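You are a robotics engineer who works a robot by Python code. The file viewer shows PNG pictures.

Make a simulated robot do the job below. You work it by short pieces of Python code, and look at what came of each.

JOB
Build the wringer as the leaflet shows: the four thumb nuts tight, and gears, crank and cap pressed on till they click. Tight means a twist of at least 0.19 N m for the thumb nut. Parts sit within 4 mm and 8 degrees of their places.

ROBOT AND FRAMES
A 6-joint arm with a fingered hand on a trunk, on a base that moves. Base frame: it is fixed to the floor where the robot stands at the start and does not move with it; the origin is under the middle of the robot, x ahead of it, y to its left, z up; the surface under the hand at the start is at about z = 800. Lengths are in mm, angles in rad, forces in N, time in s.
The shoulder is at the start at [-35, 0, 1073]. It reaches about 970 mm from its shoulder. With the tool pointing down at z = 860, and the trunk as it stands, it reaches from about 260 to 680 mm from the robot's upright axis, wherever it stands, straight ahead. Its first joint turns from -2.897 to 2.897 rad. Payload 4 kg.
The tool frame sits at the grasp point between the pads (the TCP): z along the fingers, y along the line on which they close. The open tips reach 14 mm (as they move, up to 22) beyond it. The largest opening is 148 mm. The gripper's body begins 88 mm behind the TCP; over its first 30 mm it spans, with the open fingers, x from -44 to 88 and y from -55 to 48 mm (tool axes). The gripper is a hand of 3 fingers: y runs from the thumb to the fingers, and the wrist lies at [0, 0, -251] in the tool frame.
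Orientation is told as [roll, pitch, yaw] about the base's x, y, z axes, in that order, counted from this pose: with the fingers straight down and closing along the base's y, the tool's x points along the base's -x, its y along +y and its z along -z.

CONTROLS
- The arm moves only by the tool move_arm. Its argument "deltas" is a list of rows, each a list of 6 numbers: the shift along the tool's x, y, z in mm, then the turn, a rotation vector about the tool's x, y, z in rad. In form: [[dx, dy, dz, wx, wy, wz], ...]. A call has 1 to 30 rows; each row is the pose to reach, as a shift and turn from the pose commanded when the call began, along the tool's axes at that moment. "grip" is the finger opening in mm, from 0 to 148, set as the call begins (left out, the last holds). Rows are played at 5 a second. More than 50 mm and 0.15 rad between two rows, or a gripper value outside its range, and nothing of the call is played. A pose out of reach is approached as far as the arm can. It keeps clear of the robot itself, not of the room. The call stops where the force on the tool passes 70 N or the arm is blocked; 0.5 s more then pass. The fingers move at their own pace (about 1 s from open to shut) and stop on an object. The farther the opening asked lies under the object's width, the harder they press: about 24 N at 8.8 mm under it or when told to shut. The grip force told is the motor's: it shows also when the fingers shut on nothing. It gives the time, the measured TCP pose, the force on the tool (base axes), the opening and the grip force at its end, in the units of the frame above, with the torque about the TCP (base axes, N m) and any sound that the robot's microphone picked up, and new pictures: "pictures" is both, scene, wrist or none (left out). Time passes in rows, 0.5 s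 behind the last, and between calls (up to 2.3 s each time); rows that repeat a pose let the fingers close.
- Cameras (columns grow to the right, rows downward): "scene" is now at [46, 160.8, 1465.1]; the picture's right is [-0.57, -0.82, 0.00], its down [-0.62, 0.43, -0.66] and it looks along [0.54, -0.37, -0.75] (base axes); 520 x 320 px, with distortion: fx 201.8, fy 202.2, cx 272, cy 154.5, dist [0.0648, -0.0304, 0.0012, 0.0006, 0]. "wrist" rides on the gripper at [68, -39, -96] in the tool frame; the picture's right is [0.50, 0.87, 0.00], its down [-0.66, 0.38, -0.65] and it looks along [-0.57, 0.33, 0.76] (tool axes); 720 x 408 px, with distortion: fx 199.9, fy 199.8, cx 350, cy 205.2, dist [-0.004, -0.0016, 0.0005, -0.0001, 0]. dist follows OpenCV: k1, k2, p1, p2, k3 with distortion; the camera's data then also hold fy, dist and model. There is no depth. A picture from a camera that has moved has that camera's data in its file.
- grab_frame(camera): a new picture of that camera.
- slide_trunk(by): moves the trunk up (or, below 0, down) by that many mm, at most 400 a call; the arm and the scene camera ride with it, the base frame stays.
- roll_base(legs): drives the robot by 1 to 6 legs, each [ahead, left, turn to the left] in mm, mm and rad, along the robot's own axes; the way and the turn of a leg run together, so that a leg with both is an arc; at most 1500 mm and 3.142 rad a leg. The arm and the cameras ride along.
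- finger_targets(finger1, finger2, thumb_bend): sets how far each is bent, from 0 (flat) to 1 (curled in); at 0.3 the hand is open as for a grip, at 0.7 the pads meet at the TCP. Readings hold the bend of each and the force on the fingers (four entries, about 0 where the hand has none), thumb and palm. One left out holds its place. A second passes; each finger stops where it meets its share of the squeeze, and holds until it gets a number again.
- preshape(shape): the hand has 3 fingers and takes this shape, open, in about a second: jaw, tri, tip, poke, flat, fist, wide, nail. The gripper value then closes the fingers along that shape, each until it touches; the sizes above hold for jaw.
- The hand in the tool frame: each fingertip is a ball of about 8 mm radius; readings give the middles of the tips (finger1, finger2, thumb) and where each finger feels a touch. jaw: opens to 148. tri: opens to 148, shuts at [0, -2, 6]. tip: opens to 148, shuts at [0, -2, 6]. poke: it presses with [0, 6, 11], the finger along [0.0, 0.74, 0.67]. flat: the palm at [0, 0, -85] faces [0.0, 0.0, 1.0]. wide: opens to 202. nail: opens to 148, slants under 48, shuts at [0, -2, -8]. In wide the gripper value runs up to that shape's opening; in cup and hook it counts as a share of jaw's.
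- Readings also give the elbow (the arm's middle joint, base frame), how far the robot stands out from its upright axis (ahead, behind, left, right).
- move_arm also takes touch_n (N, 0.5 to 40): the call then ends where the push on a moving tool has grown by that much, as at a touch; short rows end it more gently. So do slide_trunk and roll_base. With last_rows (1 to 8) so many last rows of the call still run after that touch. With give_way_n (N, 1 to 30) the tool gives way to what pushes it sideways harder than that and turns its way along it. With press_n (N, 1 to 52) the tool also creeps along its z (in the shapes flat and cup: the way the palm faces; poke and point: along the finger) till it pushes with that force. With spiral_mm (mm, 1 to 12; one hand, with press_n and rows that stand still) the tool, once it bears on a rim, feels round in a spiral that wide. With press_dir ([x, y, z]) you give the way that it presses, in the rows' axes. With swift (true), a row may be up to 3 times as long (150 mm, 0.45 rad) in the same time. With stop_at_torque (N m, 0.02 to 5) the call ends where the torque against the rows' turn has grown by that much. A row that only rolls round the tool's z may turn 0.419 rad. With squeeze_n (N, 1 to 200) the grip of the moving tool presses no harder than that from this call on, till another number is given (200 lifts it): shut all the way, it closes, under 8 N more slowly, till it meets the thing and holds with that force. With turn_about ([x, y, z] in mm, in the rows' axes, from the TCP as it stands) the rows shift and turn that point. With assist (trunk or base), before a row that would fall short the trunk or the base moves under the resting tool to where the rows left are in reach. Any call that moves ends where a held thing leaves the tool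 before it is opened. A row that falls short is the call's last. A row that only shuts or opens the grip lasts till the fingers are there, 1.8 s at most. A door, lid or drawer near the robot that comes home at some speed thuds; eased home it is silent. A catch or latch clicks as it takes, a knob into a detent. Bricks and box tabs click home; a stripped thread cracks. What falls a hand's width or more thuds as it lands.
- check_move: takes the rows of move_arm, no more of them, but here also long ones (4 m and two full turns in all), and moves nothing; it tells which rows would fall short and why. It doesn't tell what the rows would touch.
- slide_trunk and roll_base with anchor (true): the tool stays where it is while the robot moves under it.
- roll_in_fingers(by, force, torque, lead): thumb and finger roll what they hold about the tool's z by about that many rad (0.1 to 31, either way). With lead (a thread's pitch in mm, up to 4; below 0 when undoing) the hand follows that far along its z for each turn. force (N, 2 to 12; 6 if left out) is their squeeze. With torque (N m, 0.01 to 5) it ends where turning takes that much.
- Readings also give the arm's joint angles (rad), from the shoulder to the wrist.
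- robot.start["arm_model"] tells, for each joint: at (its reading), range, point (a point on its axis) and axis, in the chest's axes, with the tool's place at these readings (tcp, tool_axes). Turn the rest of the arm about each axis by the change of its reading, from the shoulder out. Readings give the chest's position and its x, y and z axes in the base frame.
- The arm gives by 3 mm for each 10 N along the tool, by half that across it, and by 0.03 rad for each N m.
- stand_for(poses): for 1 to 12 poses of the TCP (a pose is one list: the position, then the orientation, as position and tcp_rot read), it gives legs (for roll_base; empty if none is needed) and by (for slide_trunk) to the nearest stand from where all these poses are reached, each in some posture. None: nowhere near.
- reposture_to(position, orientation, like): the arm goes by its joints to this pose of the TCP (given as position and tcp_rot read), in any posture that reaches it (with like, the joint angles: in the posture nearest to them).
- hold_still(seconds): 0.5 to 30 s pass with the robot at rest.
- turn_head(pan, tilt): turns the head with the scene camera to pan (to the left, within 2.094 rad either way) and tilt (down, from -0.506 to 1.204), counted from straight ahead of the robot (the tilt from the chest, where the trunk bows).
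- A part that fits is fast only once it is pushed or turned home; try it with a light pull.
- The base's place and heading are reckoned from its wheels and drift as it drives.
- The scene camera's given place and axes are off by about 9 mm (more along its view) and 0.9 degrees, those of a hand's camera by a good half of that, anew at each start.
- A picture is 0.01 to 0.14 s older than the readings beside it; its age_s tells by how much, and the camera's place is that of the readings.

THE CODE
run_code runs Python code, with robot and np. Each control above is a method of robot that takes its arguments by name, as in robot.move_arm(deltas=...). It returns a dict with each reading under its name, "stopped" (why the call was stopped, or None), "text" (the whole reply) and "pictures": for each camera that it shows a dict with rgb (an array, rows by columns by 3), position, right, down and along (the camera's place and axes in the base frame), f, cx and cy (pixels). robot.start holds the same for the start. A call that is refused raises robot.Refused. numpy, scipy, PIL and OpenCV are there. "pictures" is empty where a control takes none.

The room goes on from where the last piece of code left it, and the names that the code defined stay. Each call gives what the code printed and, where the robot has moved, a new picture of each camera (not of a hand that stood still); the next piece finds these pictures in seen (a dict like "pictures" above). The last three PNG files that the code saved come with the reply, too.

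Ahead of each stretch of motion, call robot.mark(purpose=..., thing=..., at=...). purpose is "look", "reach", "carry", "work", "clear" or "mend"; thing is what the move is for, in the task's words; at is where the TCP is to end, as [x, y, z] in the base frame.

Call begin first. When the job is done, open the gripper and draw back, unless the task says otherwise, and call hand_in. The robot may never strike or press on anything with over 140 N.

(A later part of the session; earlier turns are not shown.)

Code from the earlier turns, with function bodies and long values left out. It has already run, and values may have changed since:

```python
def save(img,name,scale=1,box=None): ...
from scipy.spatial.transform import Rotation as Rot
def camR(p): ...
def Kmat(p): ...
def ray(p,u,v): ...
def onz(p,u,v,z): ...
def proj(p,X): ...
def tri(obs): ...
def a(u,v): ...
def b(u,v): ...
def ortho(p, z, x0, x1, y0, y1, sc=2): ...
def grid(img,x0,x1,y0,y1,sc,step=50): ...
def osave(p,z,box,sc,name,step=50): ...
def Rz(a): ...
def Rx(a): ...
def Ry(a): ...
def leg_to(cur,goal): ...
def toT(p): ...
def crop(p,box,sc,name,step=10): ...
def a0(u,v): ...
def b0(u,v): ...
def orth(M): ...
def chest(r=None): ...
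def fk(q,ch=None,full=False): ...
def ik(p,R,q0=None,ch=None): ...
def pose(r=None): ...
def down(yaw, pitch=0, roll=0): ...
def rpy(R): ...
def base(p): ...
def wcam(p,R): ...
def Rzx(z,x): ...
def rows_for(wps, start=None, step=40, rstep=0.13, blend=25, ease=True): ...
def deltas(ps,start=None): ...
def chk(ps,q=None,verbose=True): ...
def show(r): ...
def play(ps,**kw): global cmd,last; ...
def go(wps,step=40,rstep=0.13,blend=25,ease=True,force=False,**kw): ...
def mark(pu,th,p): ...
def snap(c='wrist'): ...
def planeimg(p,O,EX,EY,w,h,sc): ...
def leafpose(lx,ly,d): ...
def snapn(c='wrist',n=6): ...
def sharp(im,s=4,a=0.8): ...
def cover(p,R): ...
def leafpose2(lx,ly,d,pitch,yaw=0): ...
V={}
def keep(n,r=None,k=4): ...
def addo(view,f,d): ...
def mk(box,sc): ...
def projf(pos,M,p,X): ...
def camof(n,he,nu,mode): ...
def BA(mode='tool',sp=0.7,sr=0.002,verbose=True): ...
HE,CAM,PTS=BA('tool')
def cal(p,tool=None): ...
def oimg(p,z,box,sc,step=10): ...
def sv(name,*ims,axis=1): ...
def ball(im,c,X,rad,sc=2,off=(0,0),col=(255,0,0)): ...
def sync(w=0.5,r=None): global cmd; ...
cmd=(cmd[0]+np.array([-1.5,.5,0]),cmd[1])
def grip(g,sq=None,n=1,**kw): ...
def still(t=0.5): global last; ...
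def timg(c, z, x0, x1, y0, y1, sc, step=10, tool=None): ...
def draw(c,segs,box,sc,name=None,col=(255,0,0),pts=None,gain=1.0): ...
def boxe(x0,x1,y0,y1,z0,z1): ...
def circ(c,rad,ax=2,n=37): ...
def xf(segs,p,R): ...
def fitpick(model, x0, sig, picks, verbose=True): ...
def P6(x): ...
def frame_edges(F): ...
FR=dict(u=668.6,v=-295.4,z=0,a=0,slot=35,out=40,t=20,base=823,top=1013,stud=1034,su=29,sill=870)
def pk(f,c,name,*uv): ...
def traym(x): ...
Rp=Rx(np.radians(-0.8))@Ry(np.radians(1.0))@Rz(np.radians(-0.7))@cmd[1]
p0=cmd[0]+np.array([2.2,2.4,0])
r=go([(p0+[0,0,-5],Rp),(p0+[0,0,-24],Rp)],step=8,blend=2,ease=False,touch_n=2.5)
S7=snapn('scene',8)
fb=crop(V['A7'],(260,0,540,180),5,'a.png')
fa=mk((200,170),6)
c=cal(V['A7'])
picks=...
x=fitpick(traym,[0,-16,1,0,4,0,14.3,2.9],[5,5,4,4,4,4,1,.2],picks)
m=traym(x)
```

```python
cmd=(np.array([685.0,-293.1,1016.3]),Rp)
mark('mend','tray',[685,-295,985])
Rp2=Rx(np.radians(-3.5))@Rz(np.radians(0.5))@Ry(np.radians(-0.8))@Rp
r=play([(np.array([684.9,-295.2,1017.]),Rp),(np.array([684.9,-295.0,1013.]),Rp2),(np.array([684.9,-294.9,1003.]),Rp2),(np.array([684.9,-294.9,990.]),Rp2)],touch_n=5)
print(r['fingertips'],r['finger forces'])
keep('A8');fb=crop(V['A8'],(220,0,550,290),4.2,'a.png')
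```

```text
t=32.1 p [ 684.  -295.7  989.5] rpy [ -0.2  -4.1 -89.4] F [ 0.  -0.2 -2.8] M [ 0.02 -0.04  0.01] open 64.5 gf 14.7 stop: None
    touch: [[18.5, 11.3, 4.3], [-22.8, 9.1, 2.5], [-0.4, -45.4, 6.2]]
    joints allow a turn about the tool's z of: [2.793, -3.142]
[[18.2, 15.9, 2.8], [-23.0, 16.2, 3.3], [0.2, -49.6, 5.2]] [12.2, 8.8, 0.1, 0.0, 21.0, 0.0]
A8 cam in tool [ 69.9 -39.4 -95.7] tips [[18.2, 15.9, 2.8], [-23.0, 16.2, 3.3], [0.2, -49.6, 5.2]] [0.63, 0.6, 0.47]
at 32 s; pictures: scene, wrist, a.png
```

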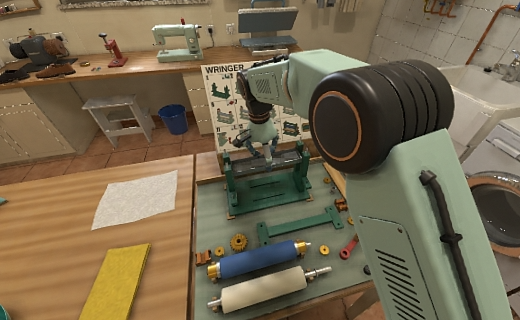

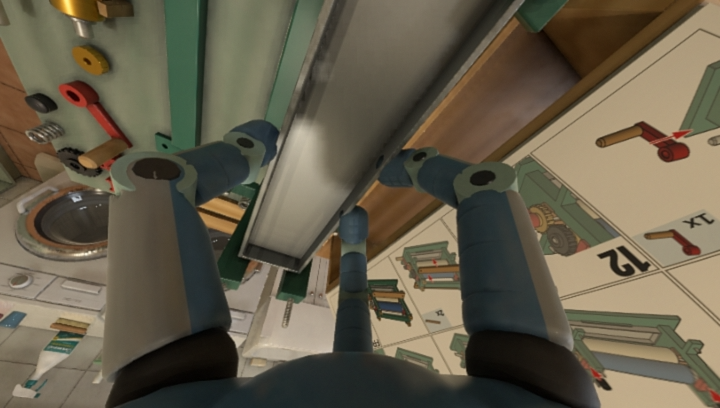

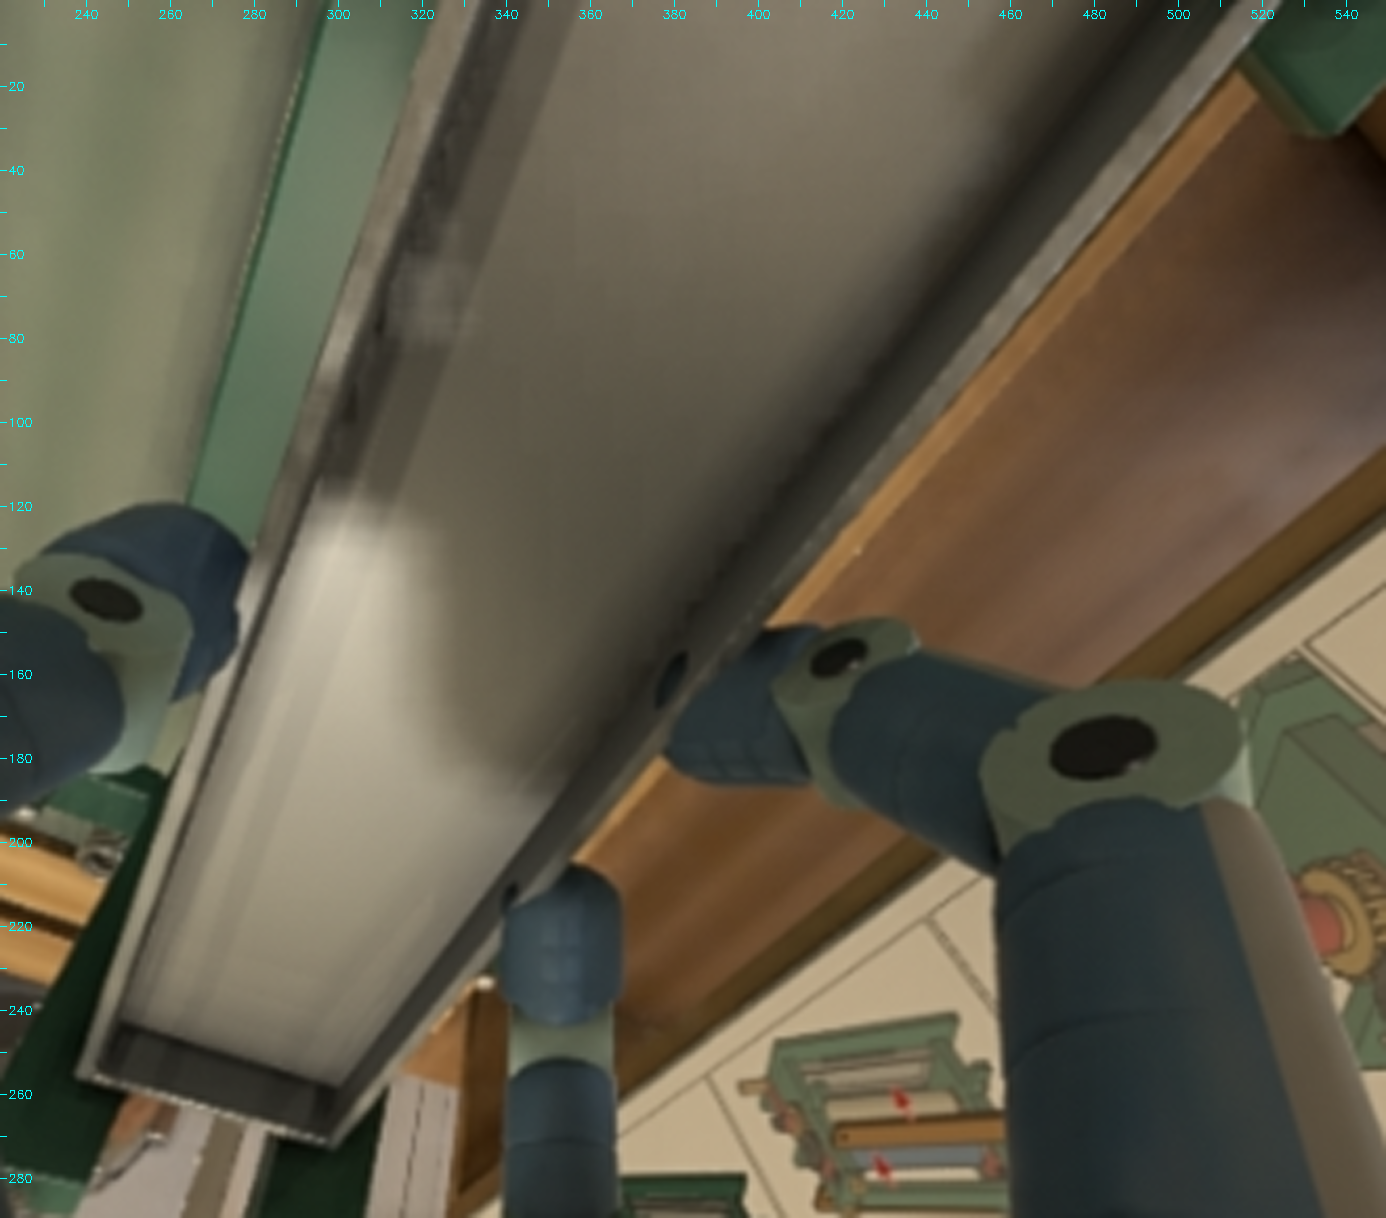

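```python
c=cal(V['A8']);tp,tR=V['A8']['tool']
picks=pk(fb,c,'l',(428,5),(362,230),(290,450),(190,735),(110,975))+pk(fb,c,'li',(478,5),(385,265),(310,480))+pk(fb,c,'r',(1282,8),(1160,150),(1000,340),(850,520),(660,755),(500,940),(380,1085))+pk(fb,c,'e',(140,1098),(270,1133))+pk(fb,c,'fl',(120,1021))+pk(fb,c,'fr',(340,1088))
x=fitpick(traym,[0,-16,1,0,4,0,14.1,2.9],[2,5,4,4,4,4,1,.2],picks)
m=traym(x);print(m['c'],m['l'],m['r'])
Rt=tR@P6(x)[1];print(Rot.from_matrix(Rt@down(-90).T).as_rotvec(degrees=True))
dR=down(-90)@Rt.T
Rp3=Rot.from_rotvec(0.8*Rot.from_matrix(dR).as_rotvec()).as_matrix()@cmd[1]
du=668.6-m['c'][0];print(du)
p1=cmd[0]+[du,0,0]
mark('carry','tray',[p1[0],p1[1],838])
r=go([(np.array([p1[0],p1[1],960]),Rp3),(np.array([p1[0],p1[1],850.]),Rp3)],step=18)
print(r['fingertips'],r['finger forces'])
keep('A9');fb=crop(V['A9'],(220,0,550,290),4.2,'a.png')
```

```text
x [ -4.2  -16.89   1.19  -0.33   3.2    0.41  13.85   2.94] 
sd [1.62 0.13 0.48 0.72 0.28 0.1  0.5  0.13] 
res [-1.7  0.6  1.  -0.1 -0.2 -0.3  0.1  0.7  0.8 -0.  -0.4 -0.6  0.3 -0.9 -0.9  0.4  0.2 -0.1  0.1 -0.8 -0.4]
[ 667.186 -300.165  988.683] [[ 639.627 -414.51   990.36 ]
 [ 638.745 -186.038  986.89 ]] [[ 695.626 -414.292  990.476]
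 [ 694.745 -185.82   987.006]]
[-0.87  -0.12   0.222]
1.4142226408093848
rows 9 ik err 0.0 margins [2.67 1.35 1.21 2.75 0.82 2.77] qend [-0.18  0.71  0.    1.35 -0.11  0.93  0.23]
t=34.2 p [ 686.7 -295.2  848.6] rpy [ -0.5  -3.3 -89.8] F [ 0.7 -0.1 -2. ] M [ 0.   -0.02  0.02] open 64.5 gf 15.0 stop: None
    touch: [[18.0, 10.1, 3.6], [-22.5, 10.4, 3.4], [0.3, -44.9, 6.0]]
    joints allow a turn about the tool's z of: [2.793, -3.142]
[[18.2, 15.9, 2.8], [-23.0, 16.2, 3.3], [0.2, -49.6, 5.2]] [12.0, 8.9, 0.0, 0.0, 20.8, 0.0]
A9 cam in tool [ 71.1 -40.3 -96.8] tips [[18.2, 15.9, 2.8], [-23.0, 16.2, 3.3], [0.2, -49.6, 5.2]] [0.63, 0.6, 0.47]
at 34 s; pictures: scene, wrist, a.png
```

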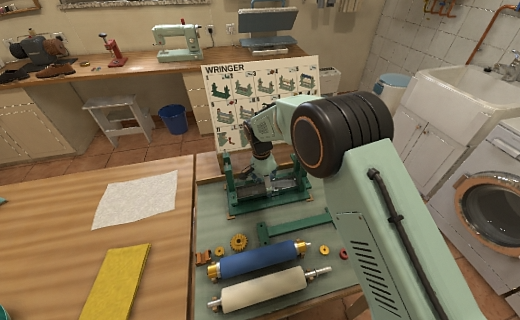

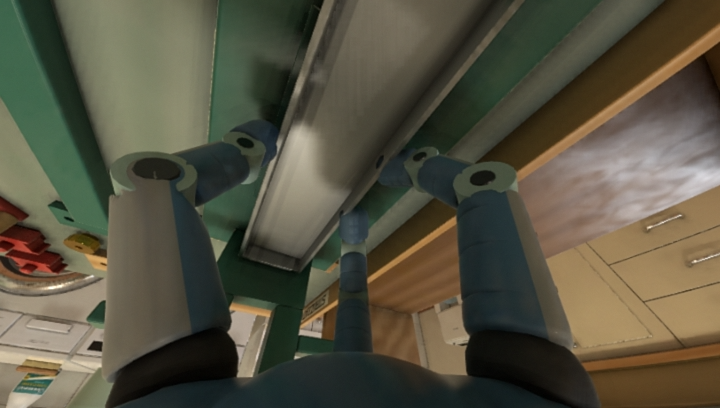

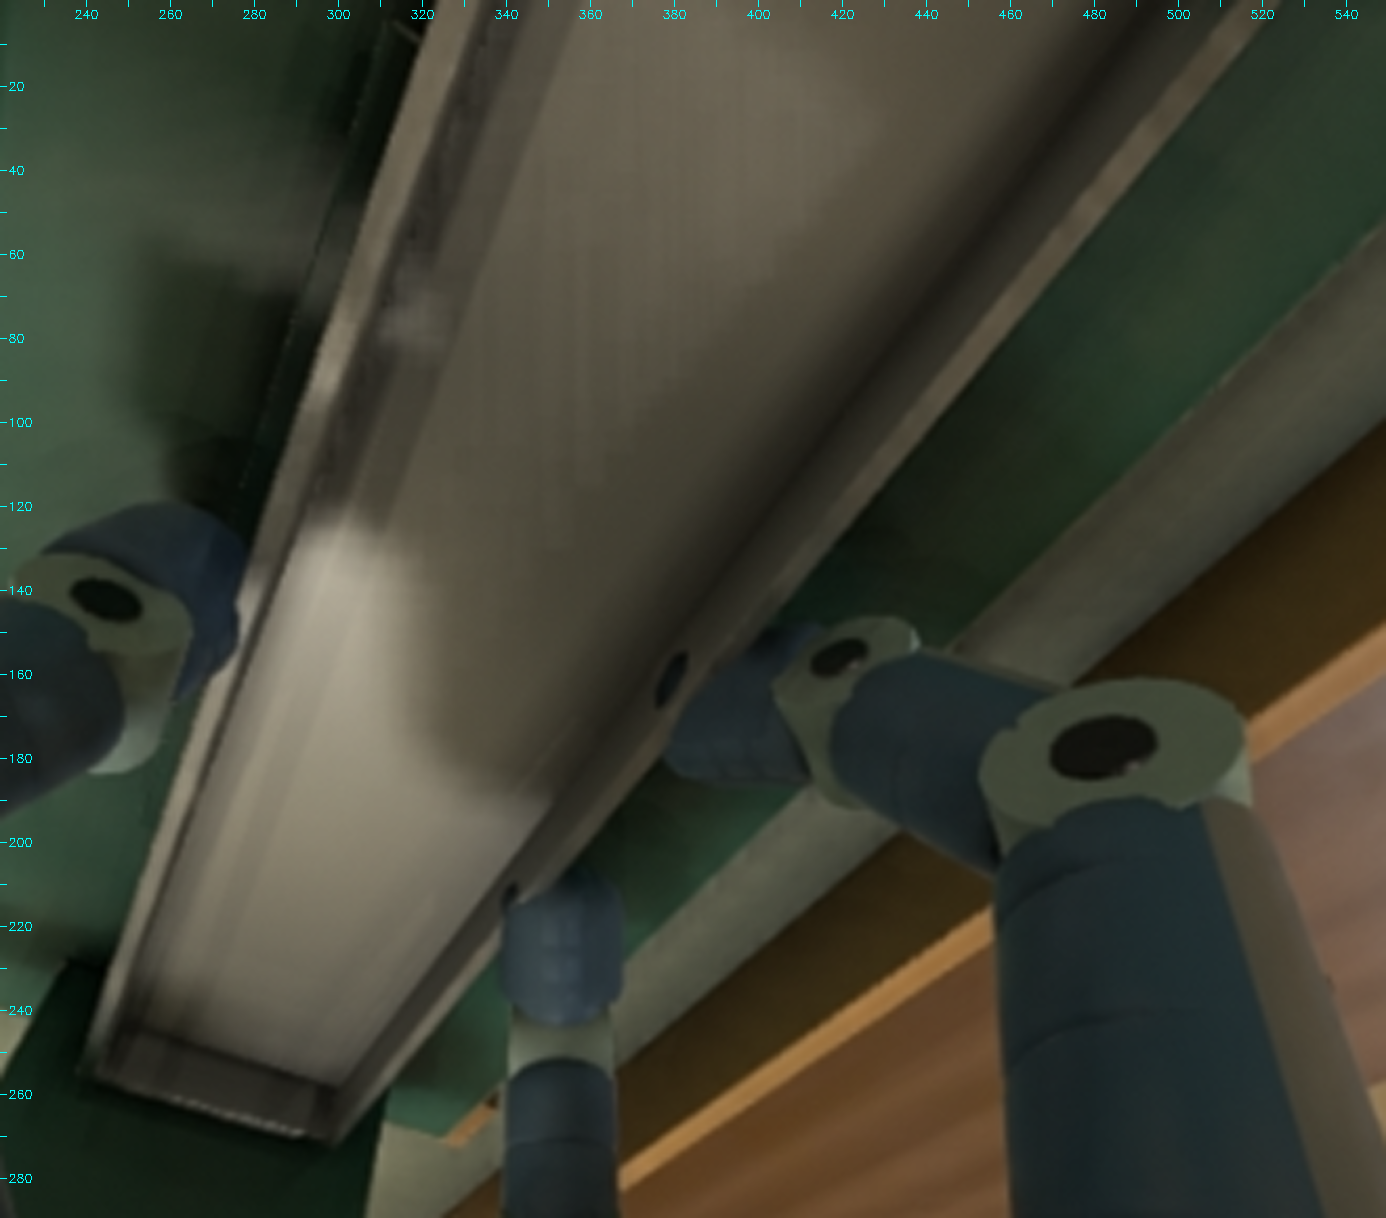

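```python
c=cal(V['A9'])
for n,uv in dict(rail1=(385,25),rail2=(318,250),rail3=(242,485),far1=(1380,225),far2=(1130,480),far3=(620,965),railend=(420,42),cheek=(68,957)).items():
    print(n,[onz(c,*fb(*uv)[1:],z).round(1) for z in(821,824,827)])
print(onz(c,213,60,822),onz(c,209,130,822))
tgt=np.array([cmd[0][0]-0.8,cmd[0][1]-0.3,832.])
r=play([(np.array([tgt[0],tgt[1],z]),cmd[1]) for z in(846,843,840,837,834)],touch_n=3)
```

```text
rail1 [array([ 635. , -237.4,  821. ]), array([ 635.4, -237.2,  824. ]), array([ 635.9, -237.1,  827. ])]
rail2 [array([ 635.2, -258.8,  821. ]), array([ 635.7, -258.1,  824. ]), array([ 636.1, -257.4,  827. ])]
rail3 [array([ 634.7, -289.9,  821. ]), array([ 635.2, -288.3,  824. ]), array([ 635.7, -286.8,  827. ])]
far1 [array([ 738.1, -197. ,  821. ]), array([ 736. , -197.8,  824. ]), array([ 733.8, -198.6,  827. ])]
far2 [array([ 739. , -228.6,  821. ]), array([ 736.9, -228.6,  824. ]), array([ 734.7, -228.7,  827. ])]
far3 [array([ 736.4, -350.7,  821. ]), array([ 734.3, -347.6,  824. ]), array([ 732.2, -344.6,  827. ])]
railend [array([ 638.6, -236.8,  821. ]), array([ 638.9, -236.7,  824. ]), array([ 639.3, -236.5,  827. ])]
cheek [array([ 628.3, -413.4,  821. ]), array([ 628.9, -408.8,  824. ]), array([ 629.6, -404.1,  827. ])]
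[ 599.929 -278.993  822.   ] [ 600.416 -319.438  822.   ]
t=35.5 p [ 686.2 -294.9  843.5] rpy [ -0.4  -3.3 -89.7] F [-0.1  0.  -1.4] M [-0.04 -0.05  0.02] open 64.8 gf 15.5 stop: stopped in row 4: the force on the tool changed by as much as was asked; the commanded pose now lies on the row's line, as far along as the tool got
    touch: [[18.9, 10.9, 4.8], [-23.7, 9.9, 3.0], [0.0, -45.8, 6.0]]
    joints allow a turn about the tool's z of: [2.793, -3.142]
    stopped in row 4: the force on the tool changed by as much as was asked; the commanded pose now lies on the row's line, as far along as the tool got
at 35 s; pictures: scene, wrist
```

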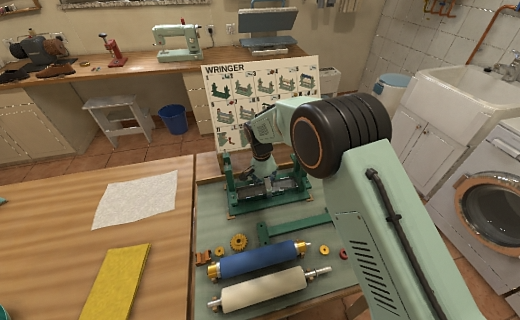

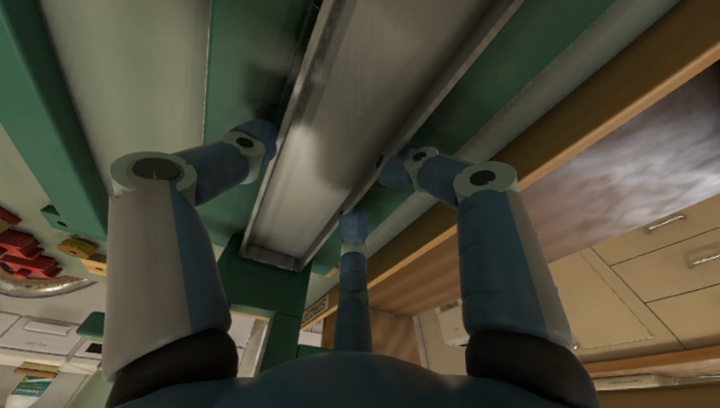

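```python
cmd=(cmd[0],Rp3)
r=play([(cmd[0]+[0,0,-d],cmd[1]) for d in(1.5,3,4.5,6,6,6)],touch_n=5)
print(r['fingertips'],r['finger forces'])
keep('A10');fb=crop(V['A10'],(220,0,550,290),4.2,'a.png')
```

```text
t=36.8 p [ 686.5 -294.6  843.1] rpy [ -0.5  -3.3 -89.6] F [-0.3 -0.3  1.2] M [ 0.06 -0.05 -0.02] open 65.0 gf 14.8 stop: stopped in row 4: the force on the tool changed by as much as was asked; the commanded pose now lies on the row's line, as far along as the tool got
    touch: [[17.9, 10.8, 5.5], [-22.7, 10.0, 2.1], [0.1, -46.4, 5.4]]
    joints allow a turn about the tool's z of: [2.793, -3.142]
    stopped in row 4: the force on the tool changed by as much as was asked; the commanded pose now lies on the row's line, as far along as the tool got
[[16.8, 15.6, 2.4], [-22.8, 14.3, 2.8], [0.2, -49.6, 5.2]] [13.7, 8.7, 0.0, 0.0, 20.8, 0.0]
A10 cam in tool [ 66.9 -40.1 -95.2] tips [[16.8, 15.6, 2.4], [-22.8, 14.3, 2.8], [0.2, -49.6, 5.2]] [0.63, 0.6, 0.47]
at 37 s; pictures: scene, wrist, a.png
```

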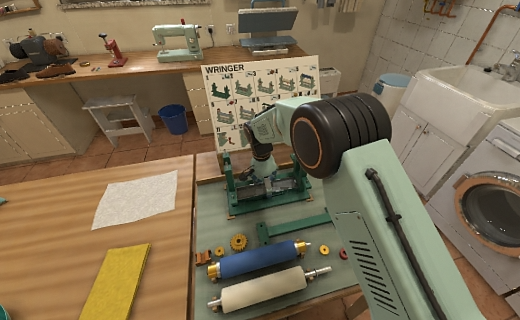

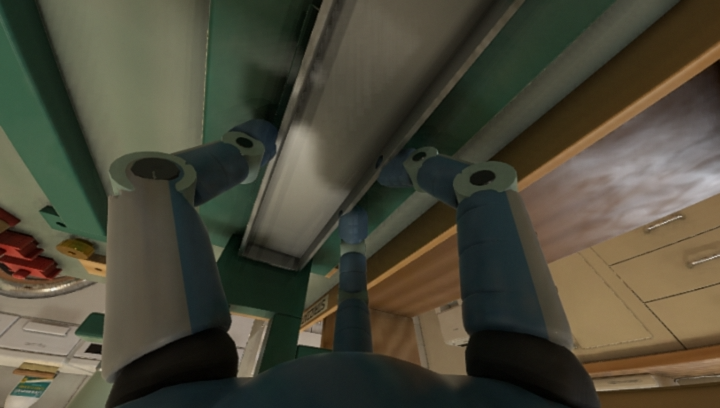

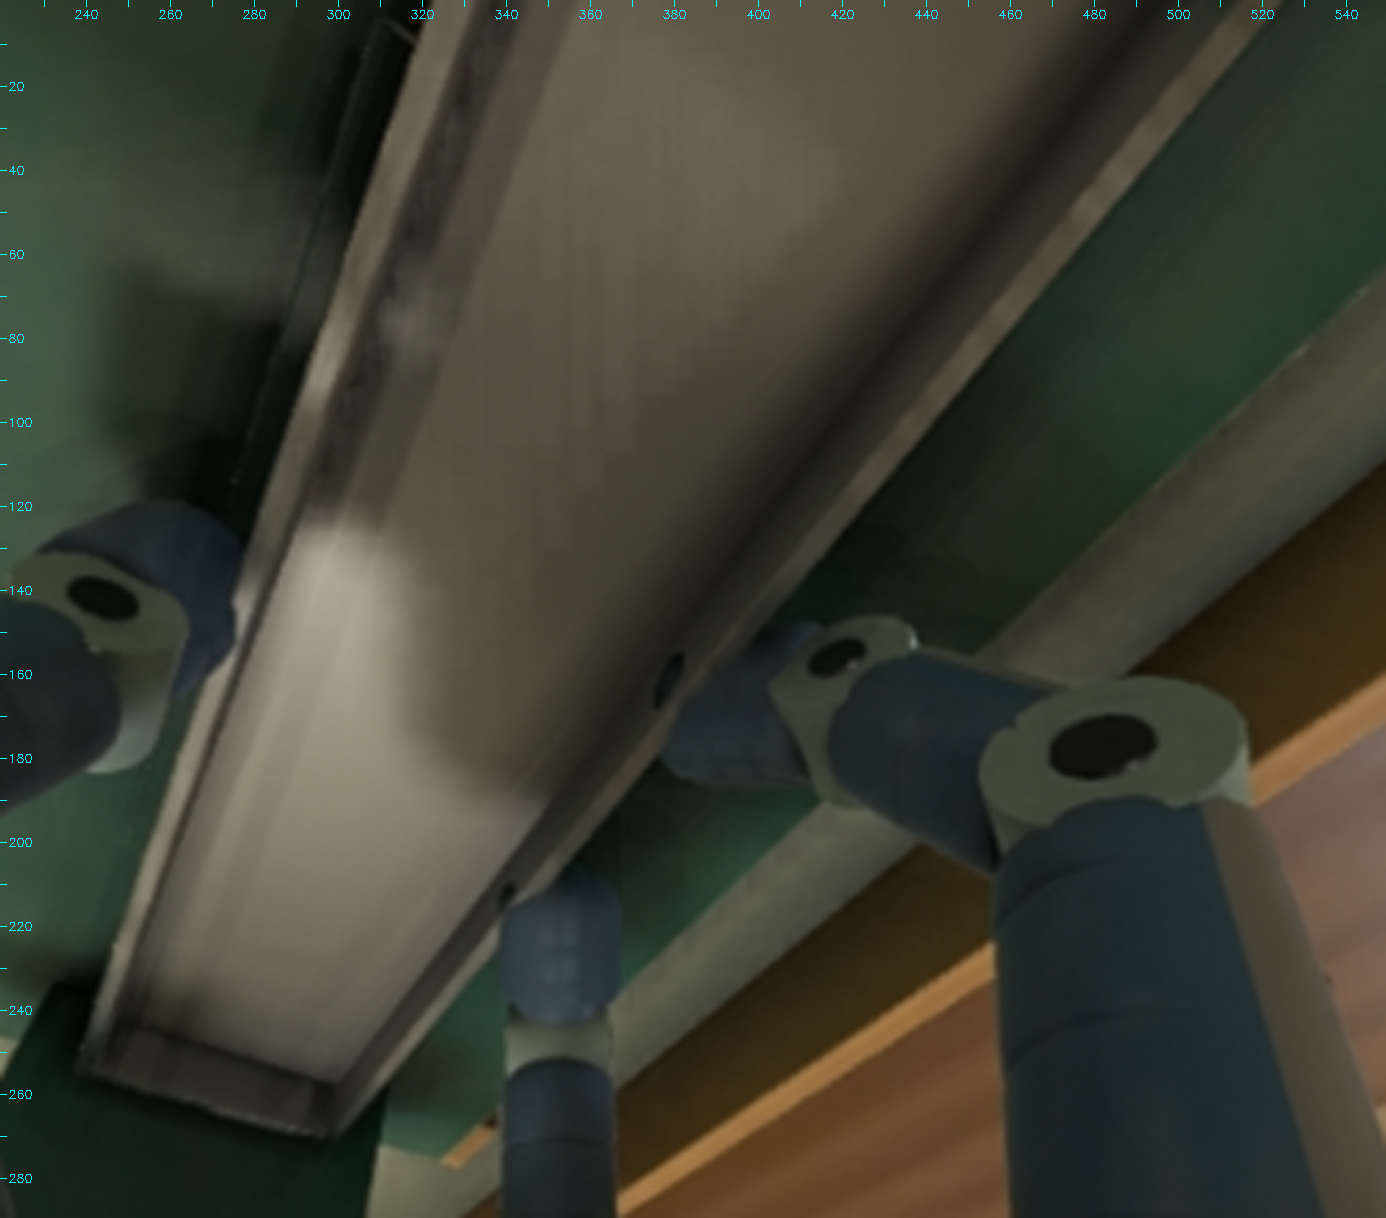

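```python
cmd=(cmd[0],Rp3)
p=cmd[0].copy()
r=play([(p+[-0.8,0,1],cmd[1]),(p+[-1.7,0,0.5],cmd[1]),(p+[-1.7,0,-1.5],cmd[1]),(p+[-1.7,0,-3],cmd[1]),(p+[-1.7,0,-4.5],cmd[1]),(p+[-1.7,0,-6],cmd[1])],touch_n=6)
print(r['fingertips'],r['finger forces'])
```

```text
t=38.4 p [ 685.6 -294.   843.4] rpy [ -0.5  -3.3 -89.6] F [ 1.  -0.4  0.8] M [ 0.03 -0.09  0.01] open 65.4 gf 15.1 stop: stopped in row 6: the force on the tool changed by as much as was asked; the commanded pose now lies on the row's line, as far along as the tool got
    touch: [[16.8, 11.0, 5.1], [-22.7, 9.6, 2.6], [-0.2, -45.5, 6.0]]
    joints allow a turn about the tool's z of: [2.793, -3.142]
    stopped in row 6: the force on the tool changed by as much as was asked; the commanded pose now lies on the row's line, as far along as the tool got
[[17.5, 14.1, 2.5], [-22.8, 14.3, 2.8], [0.2, -49.6, 5.2]] [15.1, 8.7, 0.1, 0.1, 20.7, 0.0]
at 38 s; pictures: scene, wrist
```

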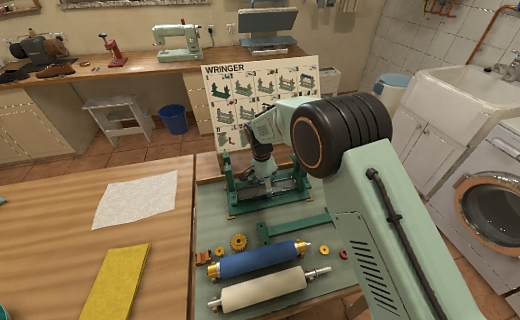

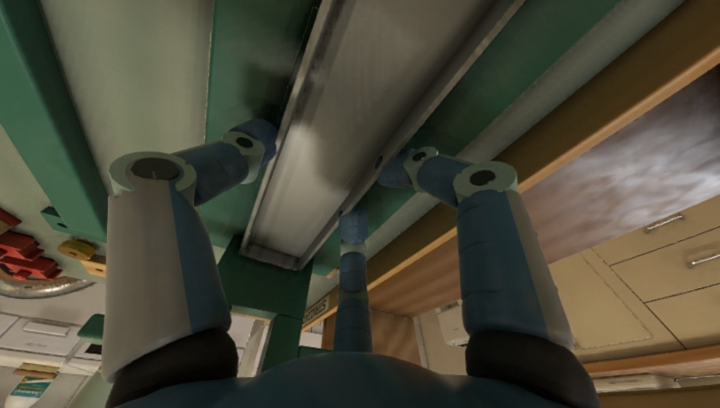

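```python
keep('A11',k=8);c=cal(V['A11'])
im1=oimg(c,826.5,(625,660,-330,-215),12,5);im2=oimg(c,843,(625,660,-330,-215),12,5);im3=oimg(cal(V['A9']),826.5,(625,660,-330,-215),12,5)
g=lambda im,k=2.2:np.clip(im.astype(float)*k,0,255).astype(np.uint8)
sv('a.png',g(im1),g(im2),g(im3),axis=0);print(c['position'])
sv('b.png',oimg(c,843,(630,710,-420,-200),6,5),oimg(CAM['A1'],826.5,(625,715,-420,-200),6,5),axis=0)
```

```text
A11 cam in tool [ 67.  -41.6 -95.3] tips [[17.5, 14.1, 2.5], [-22.8, 14.3, 2.8], [0.2, -49.6, 5.2]] [0.63, 0.6, 0.47]
[ 651.944 -228.878  934.862]
at 38 s; pictures: a.png, b.png
```

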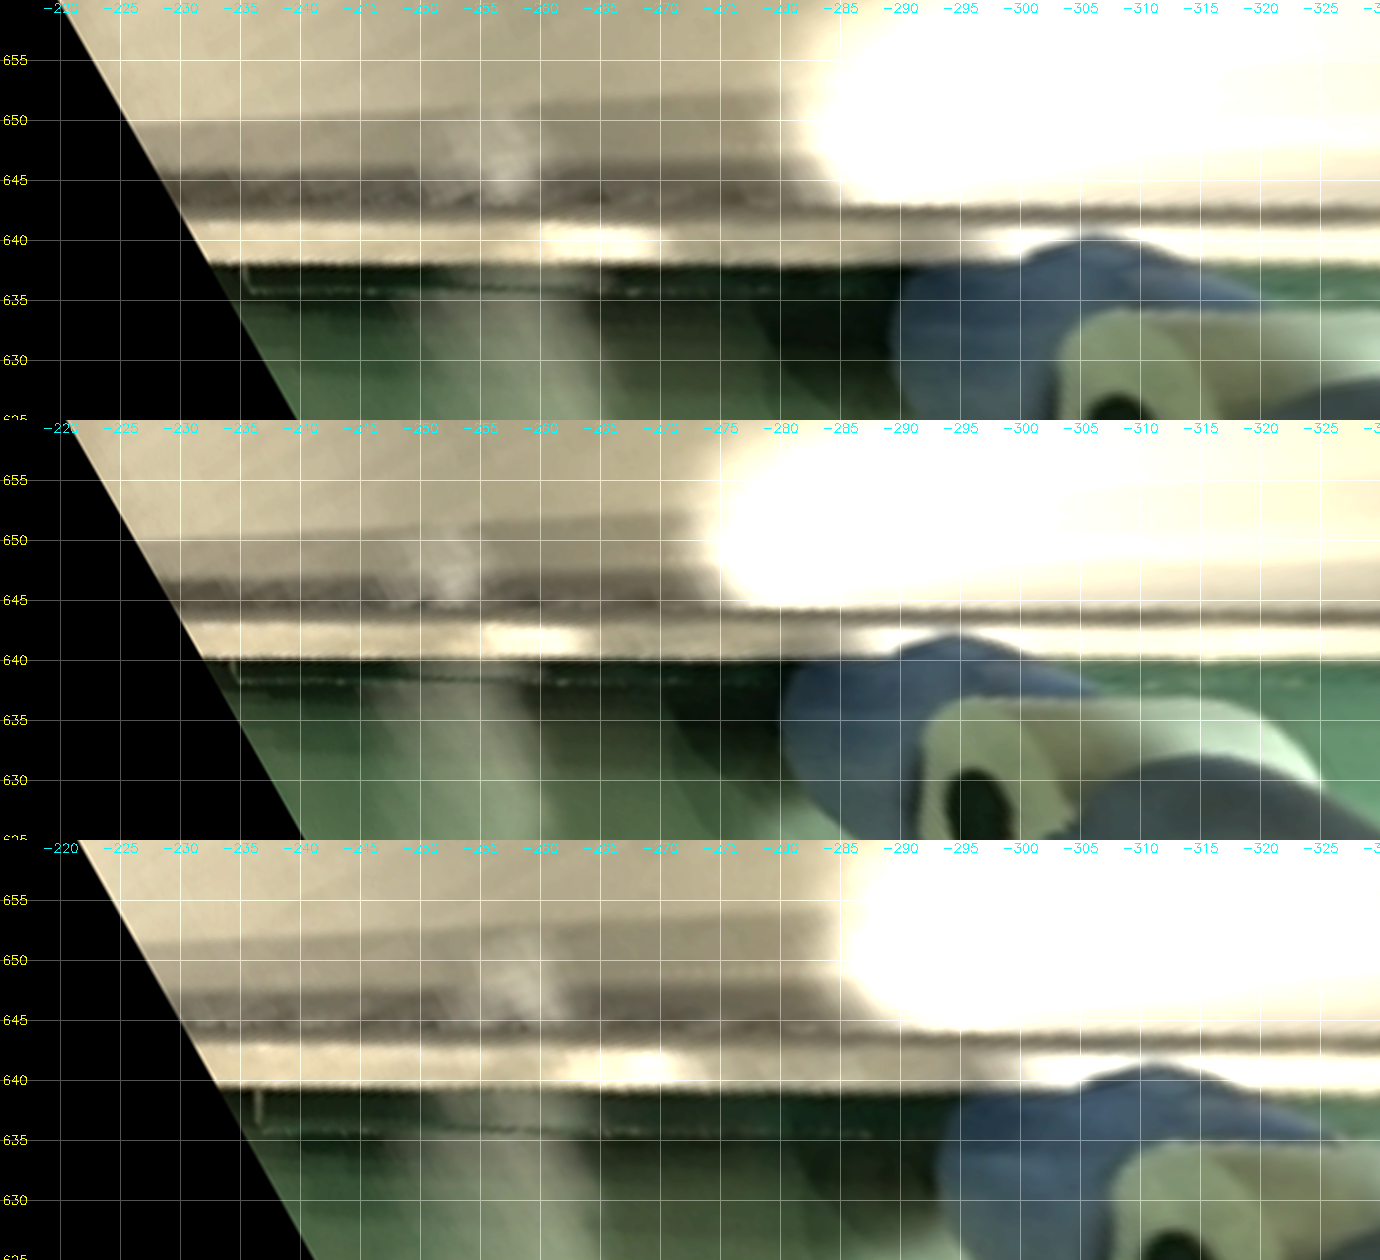

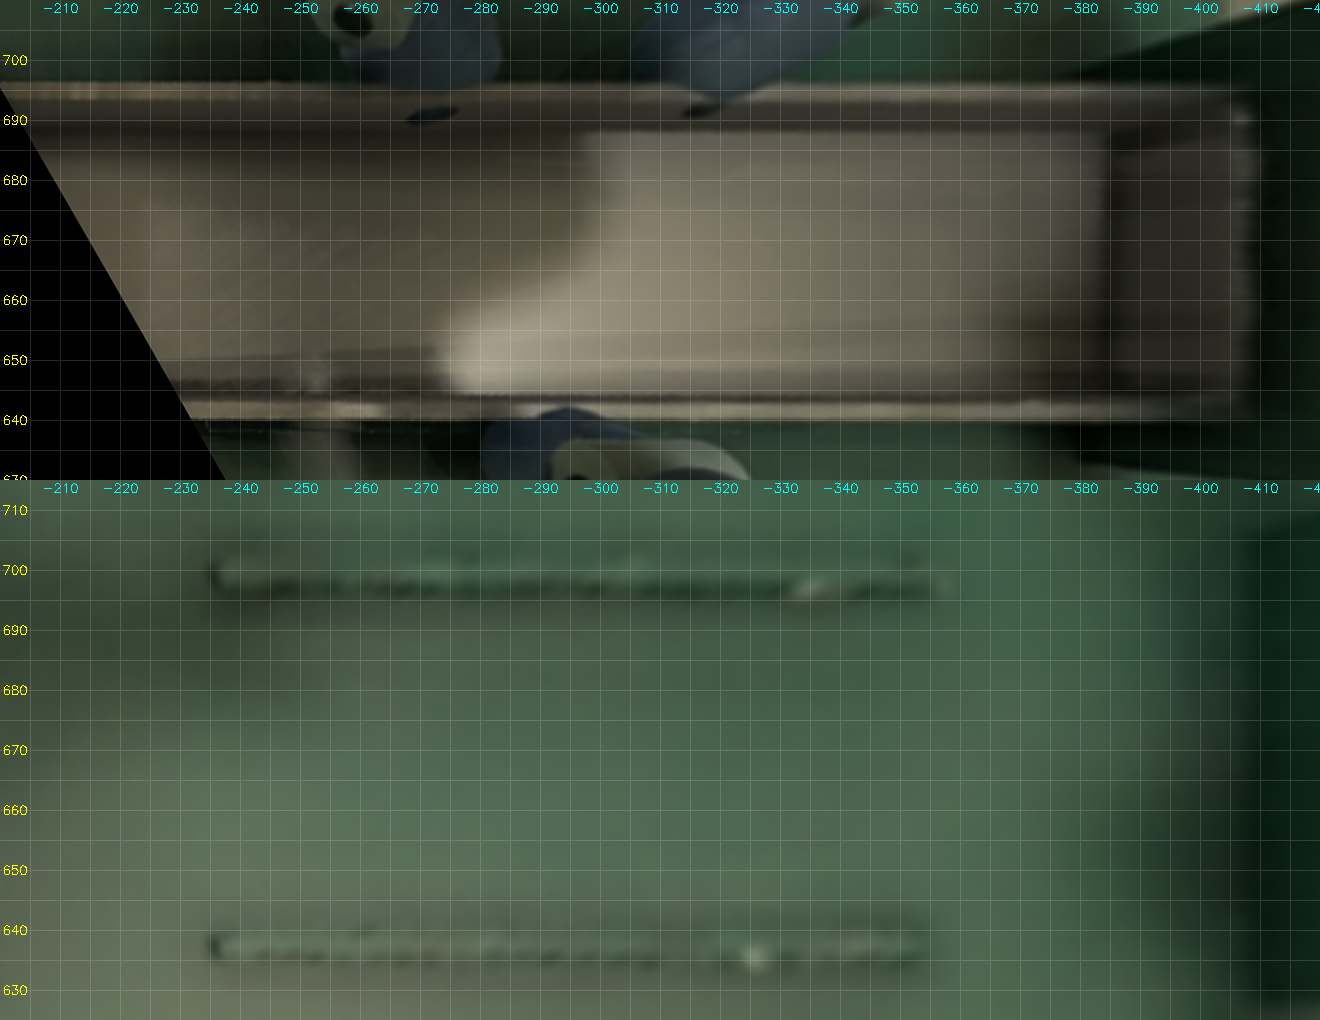

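```python
cmd=(cmd[0],Rp3)
r=play([cmd]*4,press_n=6,spiral_mm=2,press_dir=[float(x) for x in cmd[1].T@np.array([0,0,-1.])])
print(r['fingertips'],r['finger forces'])
keep('A12',k=6);c=cal(V['A12'])
sv('b.png',g(oimg(c,pose()[0][2]-.5,(625,710,-420,-200),6,5),1.6))
```

```text
t=55.2 p [ 685.6 -296.   843.1] rpy [ -1.3  -3.2 -89.5] F [3.7 0.8 0.1] M [ 0.07 -0.12 -0.01] open 64.6 gf 15.1 stop: None
    mean force: [0.65, 0.29, 2.45]
    touch: [[16.8, 10.8, 4.4], [-22.0, 10.2, 2.4], [0.6, -46.2, 5.6]]
    joints allow a turn about the tool's z of: [2.793, -3.142]
    the tool went since the first touch: [0.5, -0.4, 0.1]
[[17.5, 14.1, 2.5], [-22.3, 15.0, 3.3], [0.0, -51.1, 6.2]] [13.7, 10.3, 0.0, 0.0, 19.0, 0.1]
A12 cam in tool [ 67.1 -39.9 -95.8] tips [[17.5, 14.1, 2.5], [-22.3, 15.0, 3.3], [0.0, -51.1, 6.2]] [0.63, 0.61, 0.47]
at 55 s; pictures: scene, wrist, b.png
```

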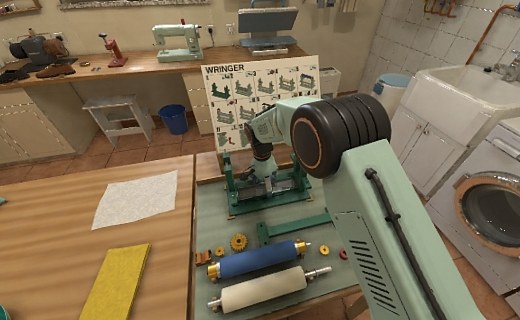

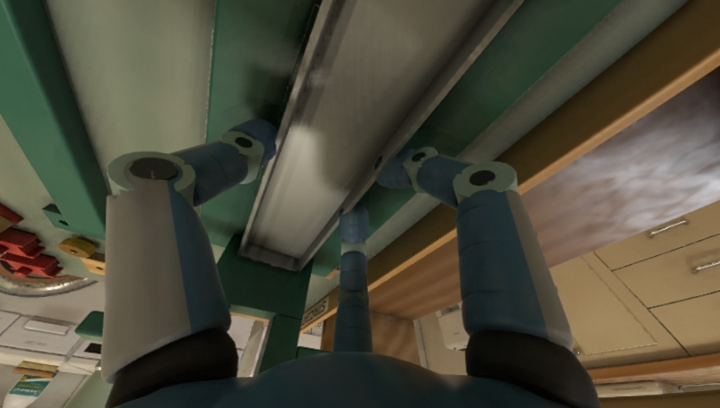

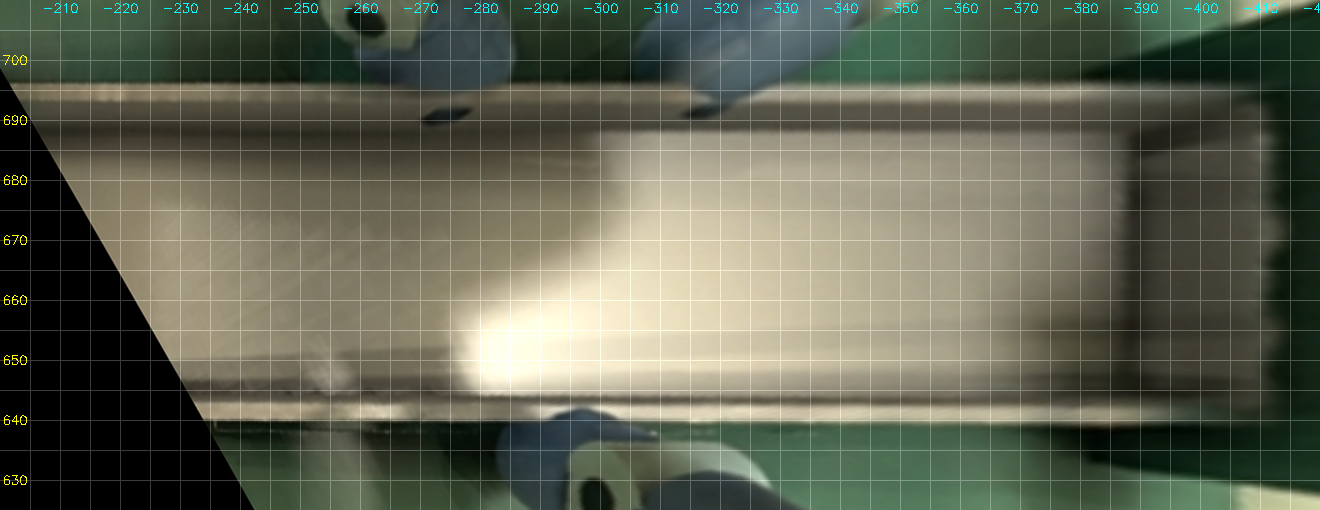

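```python
mark('clear','tray',[686,-295,900])
r=play([(cmd[0]+[1,0.5,0.3],cmd[1])]*3,grip=88)
keep('A13',k=6);c=cal(V['A13'])
sv('a.png',g(oimg(c,843,(615,720,-420,-200),6,5),1.6),g(oimg(c,838.3,(615,720,-420,-200),6,5),1.6),axis=0)
fb=crop(V['A13'],(220,0,550,290),4.2,'b.png')
```

```text
t=56.3 p [ 685.6 -296.   842.8] rpy [ -1.5  -3.2 -89.4] F [-0.3 -0.   0.4] M [ 0.01 -0.02 -0.01] open 95.1 gf 0.1 stop: None
    mean force: [0.56, 0.16, 0.64]
    joints allow a turn about the tool's z of: [2.793, -3.142]
A13 cam in tool [ 68.5 -40.3 -95.1] tips [[51.5, 30.8, 4.7], [-45.8, 26.1, 5.7], [-0.6, -58.8, 5.8]] [0.42, 0.46, 0.43]
at 56 s; pictures: scene, wrist, a.png, b.png
```

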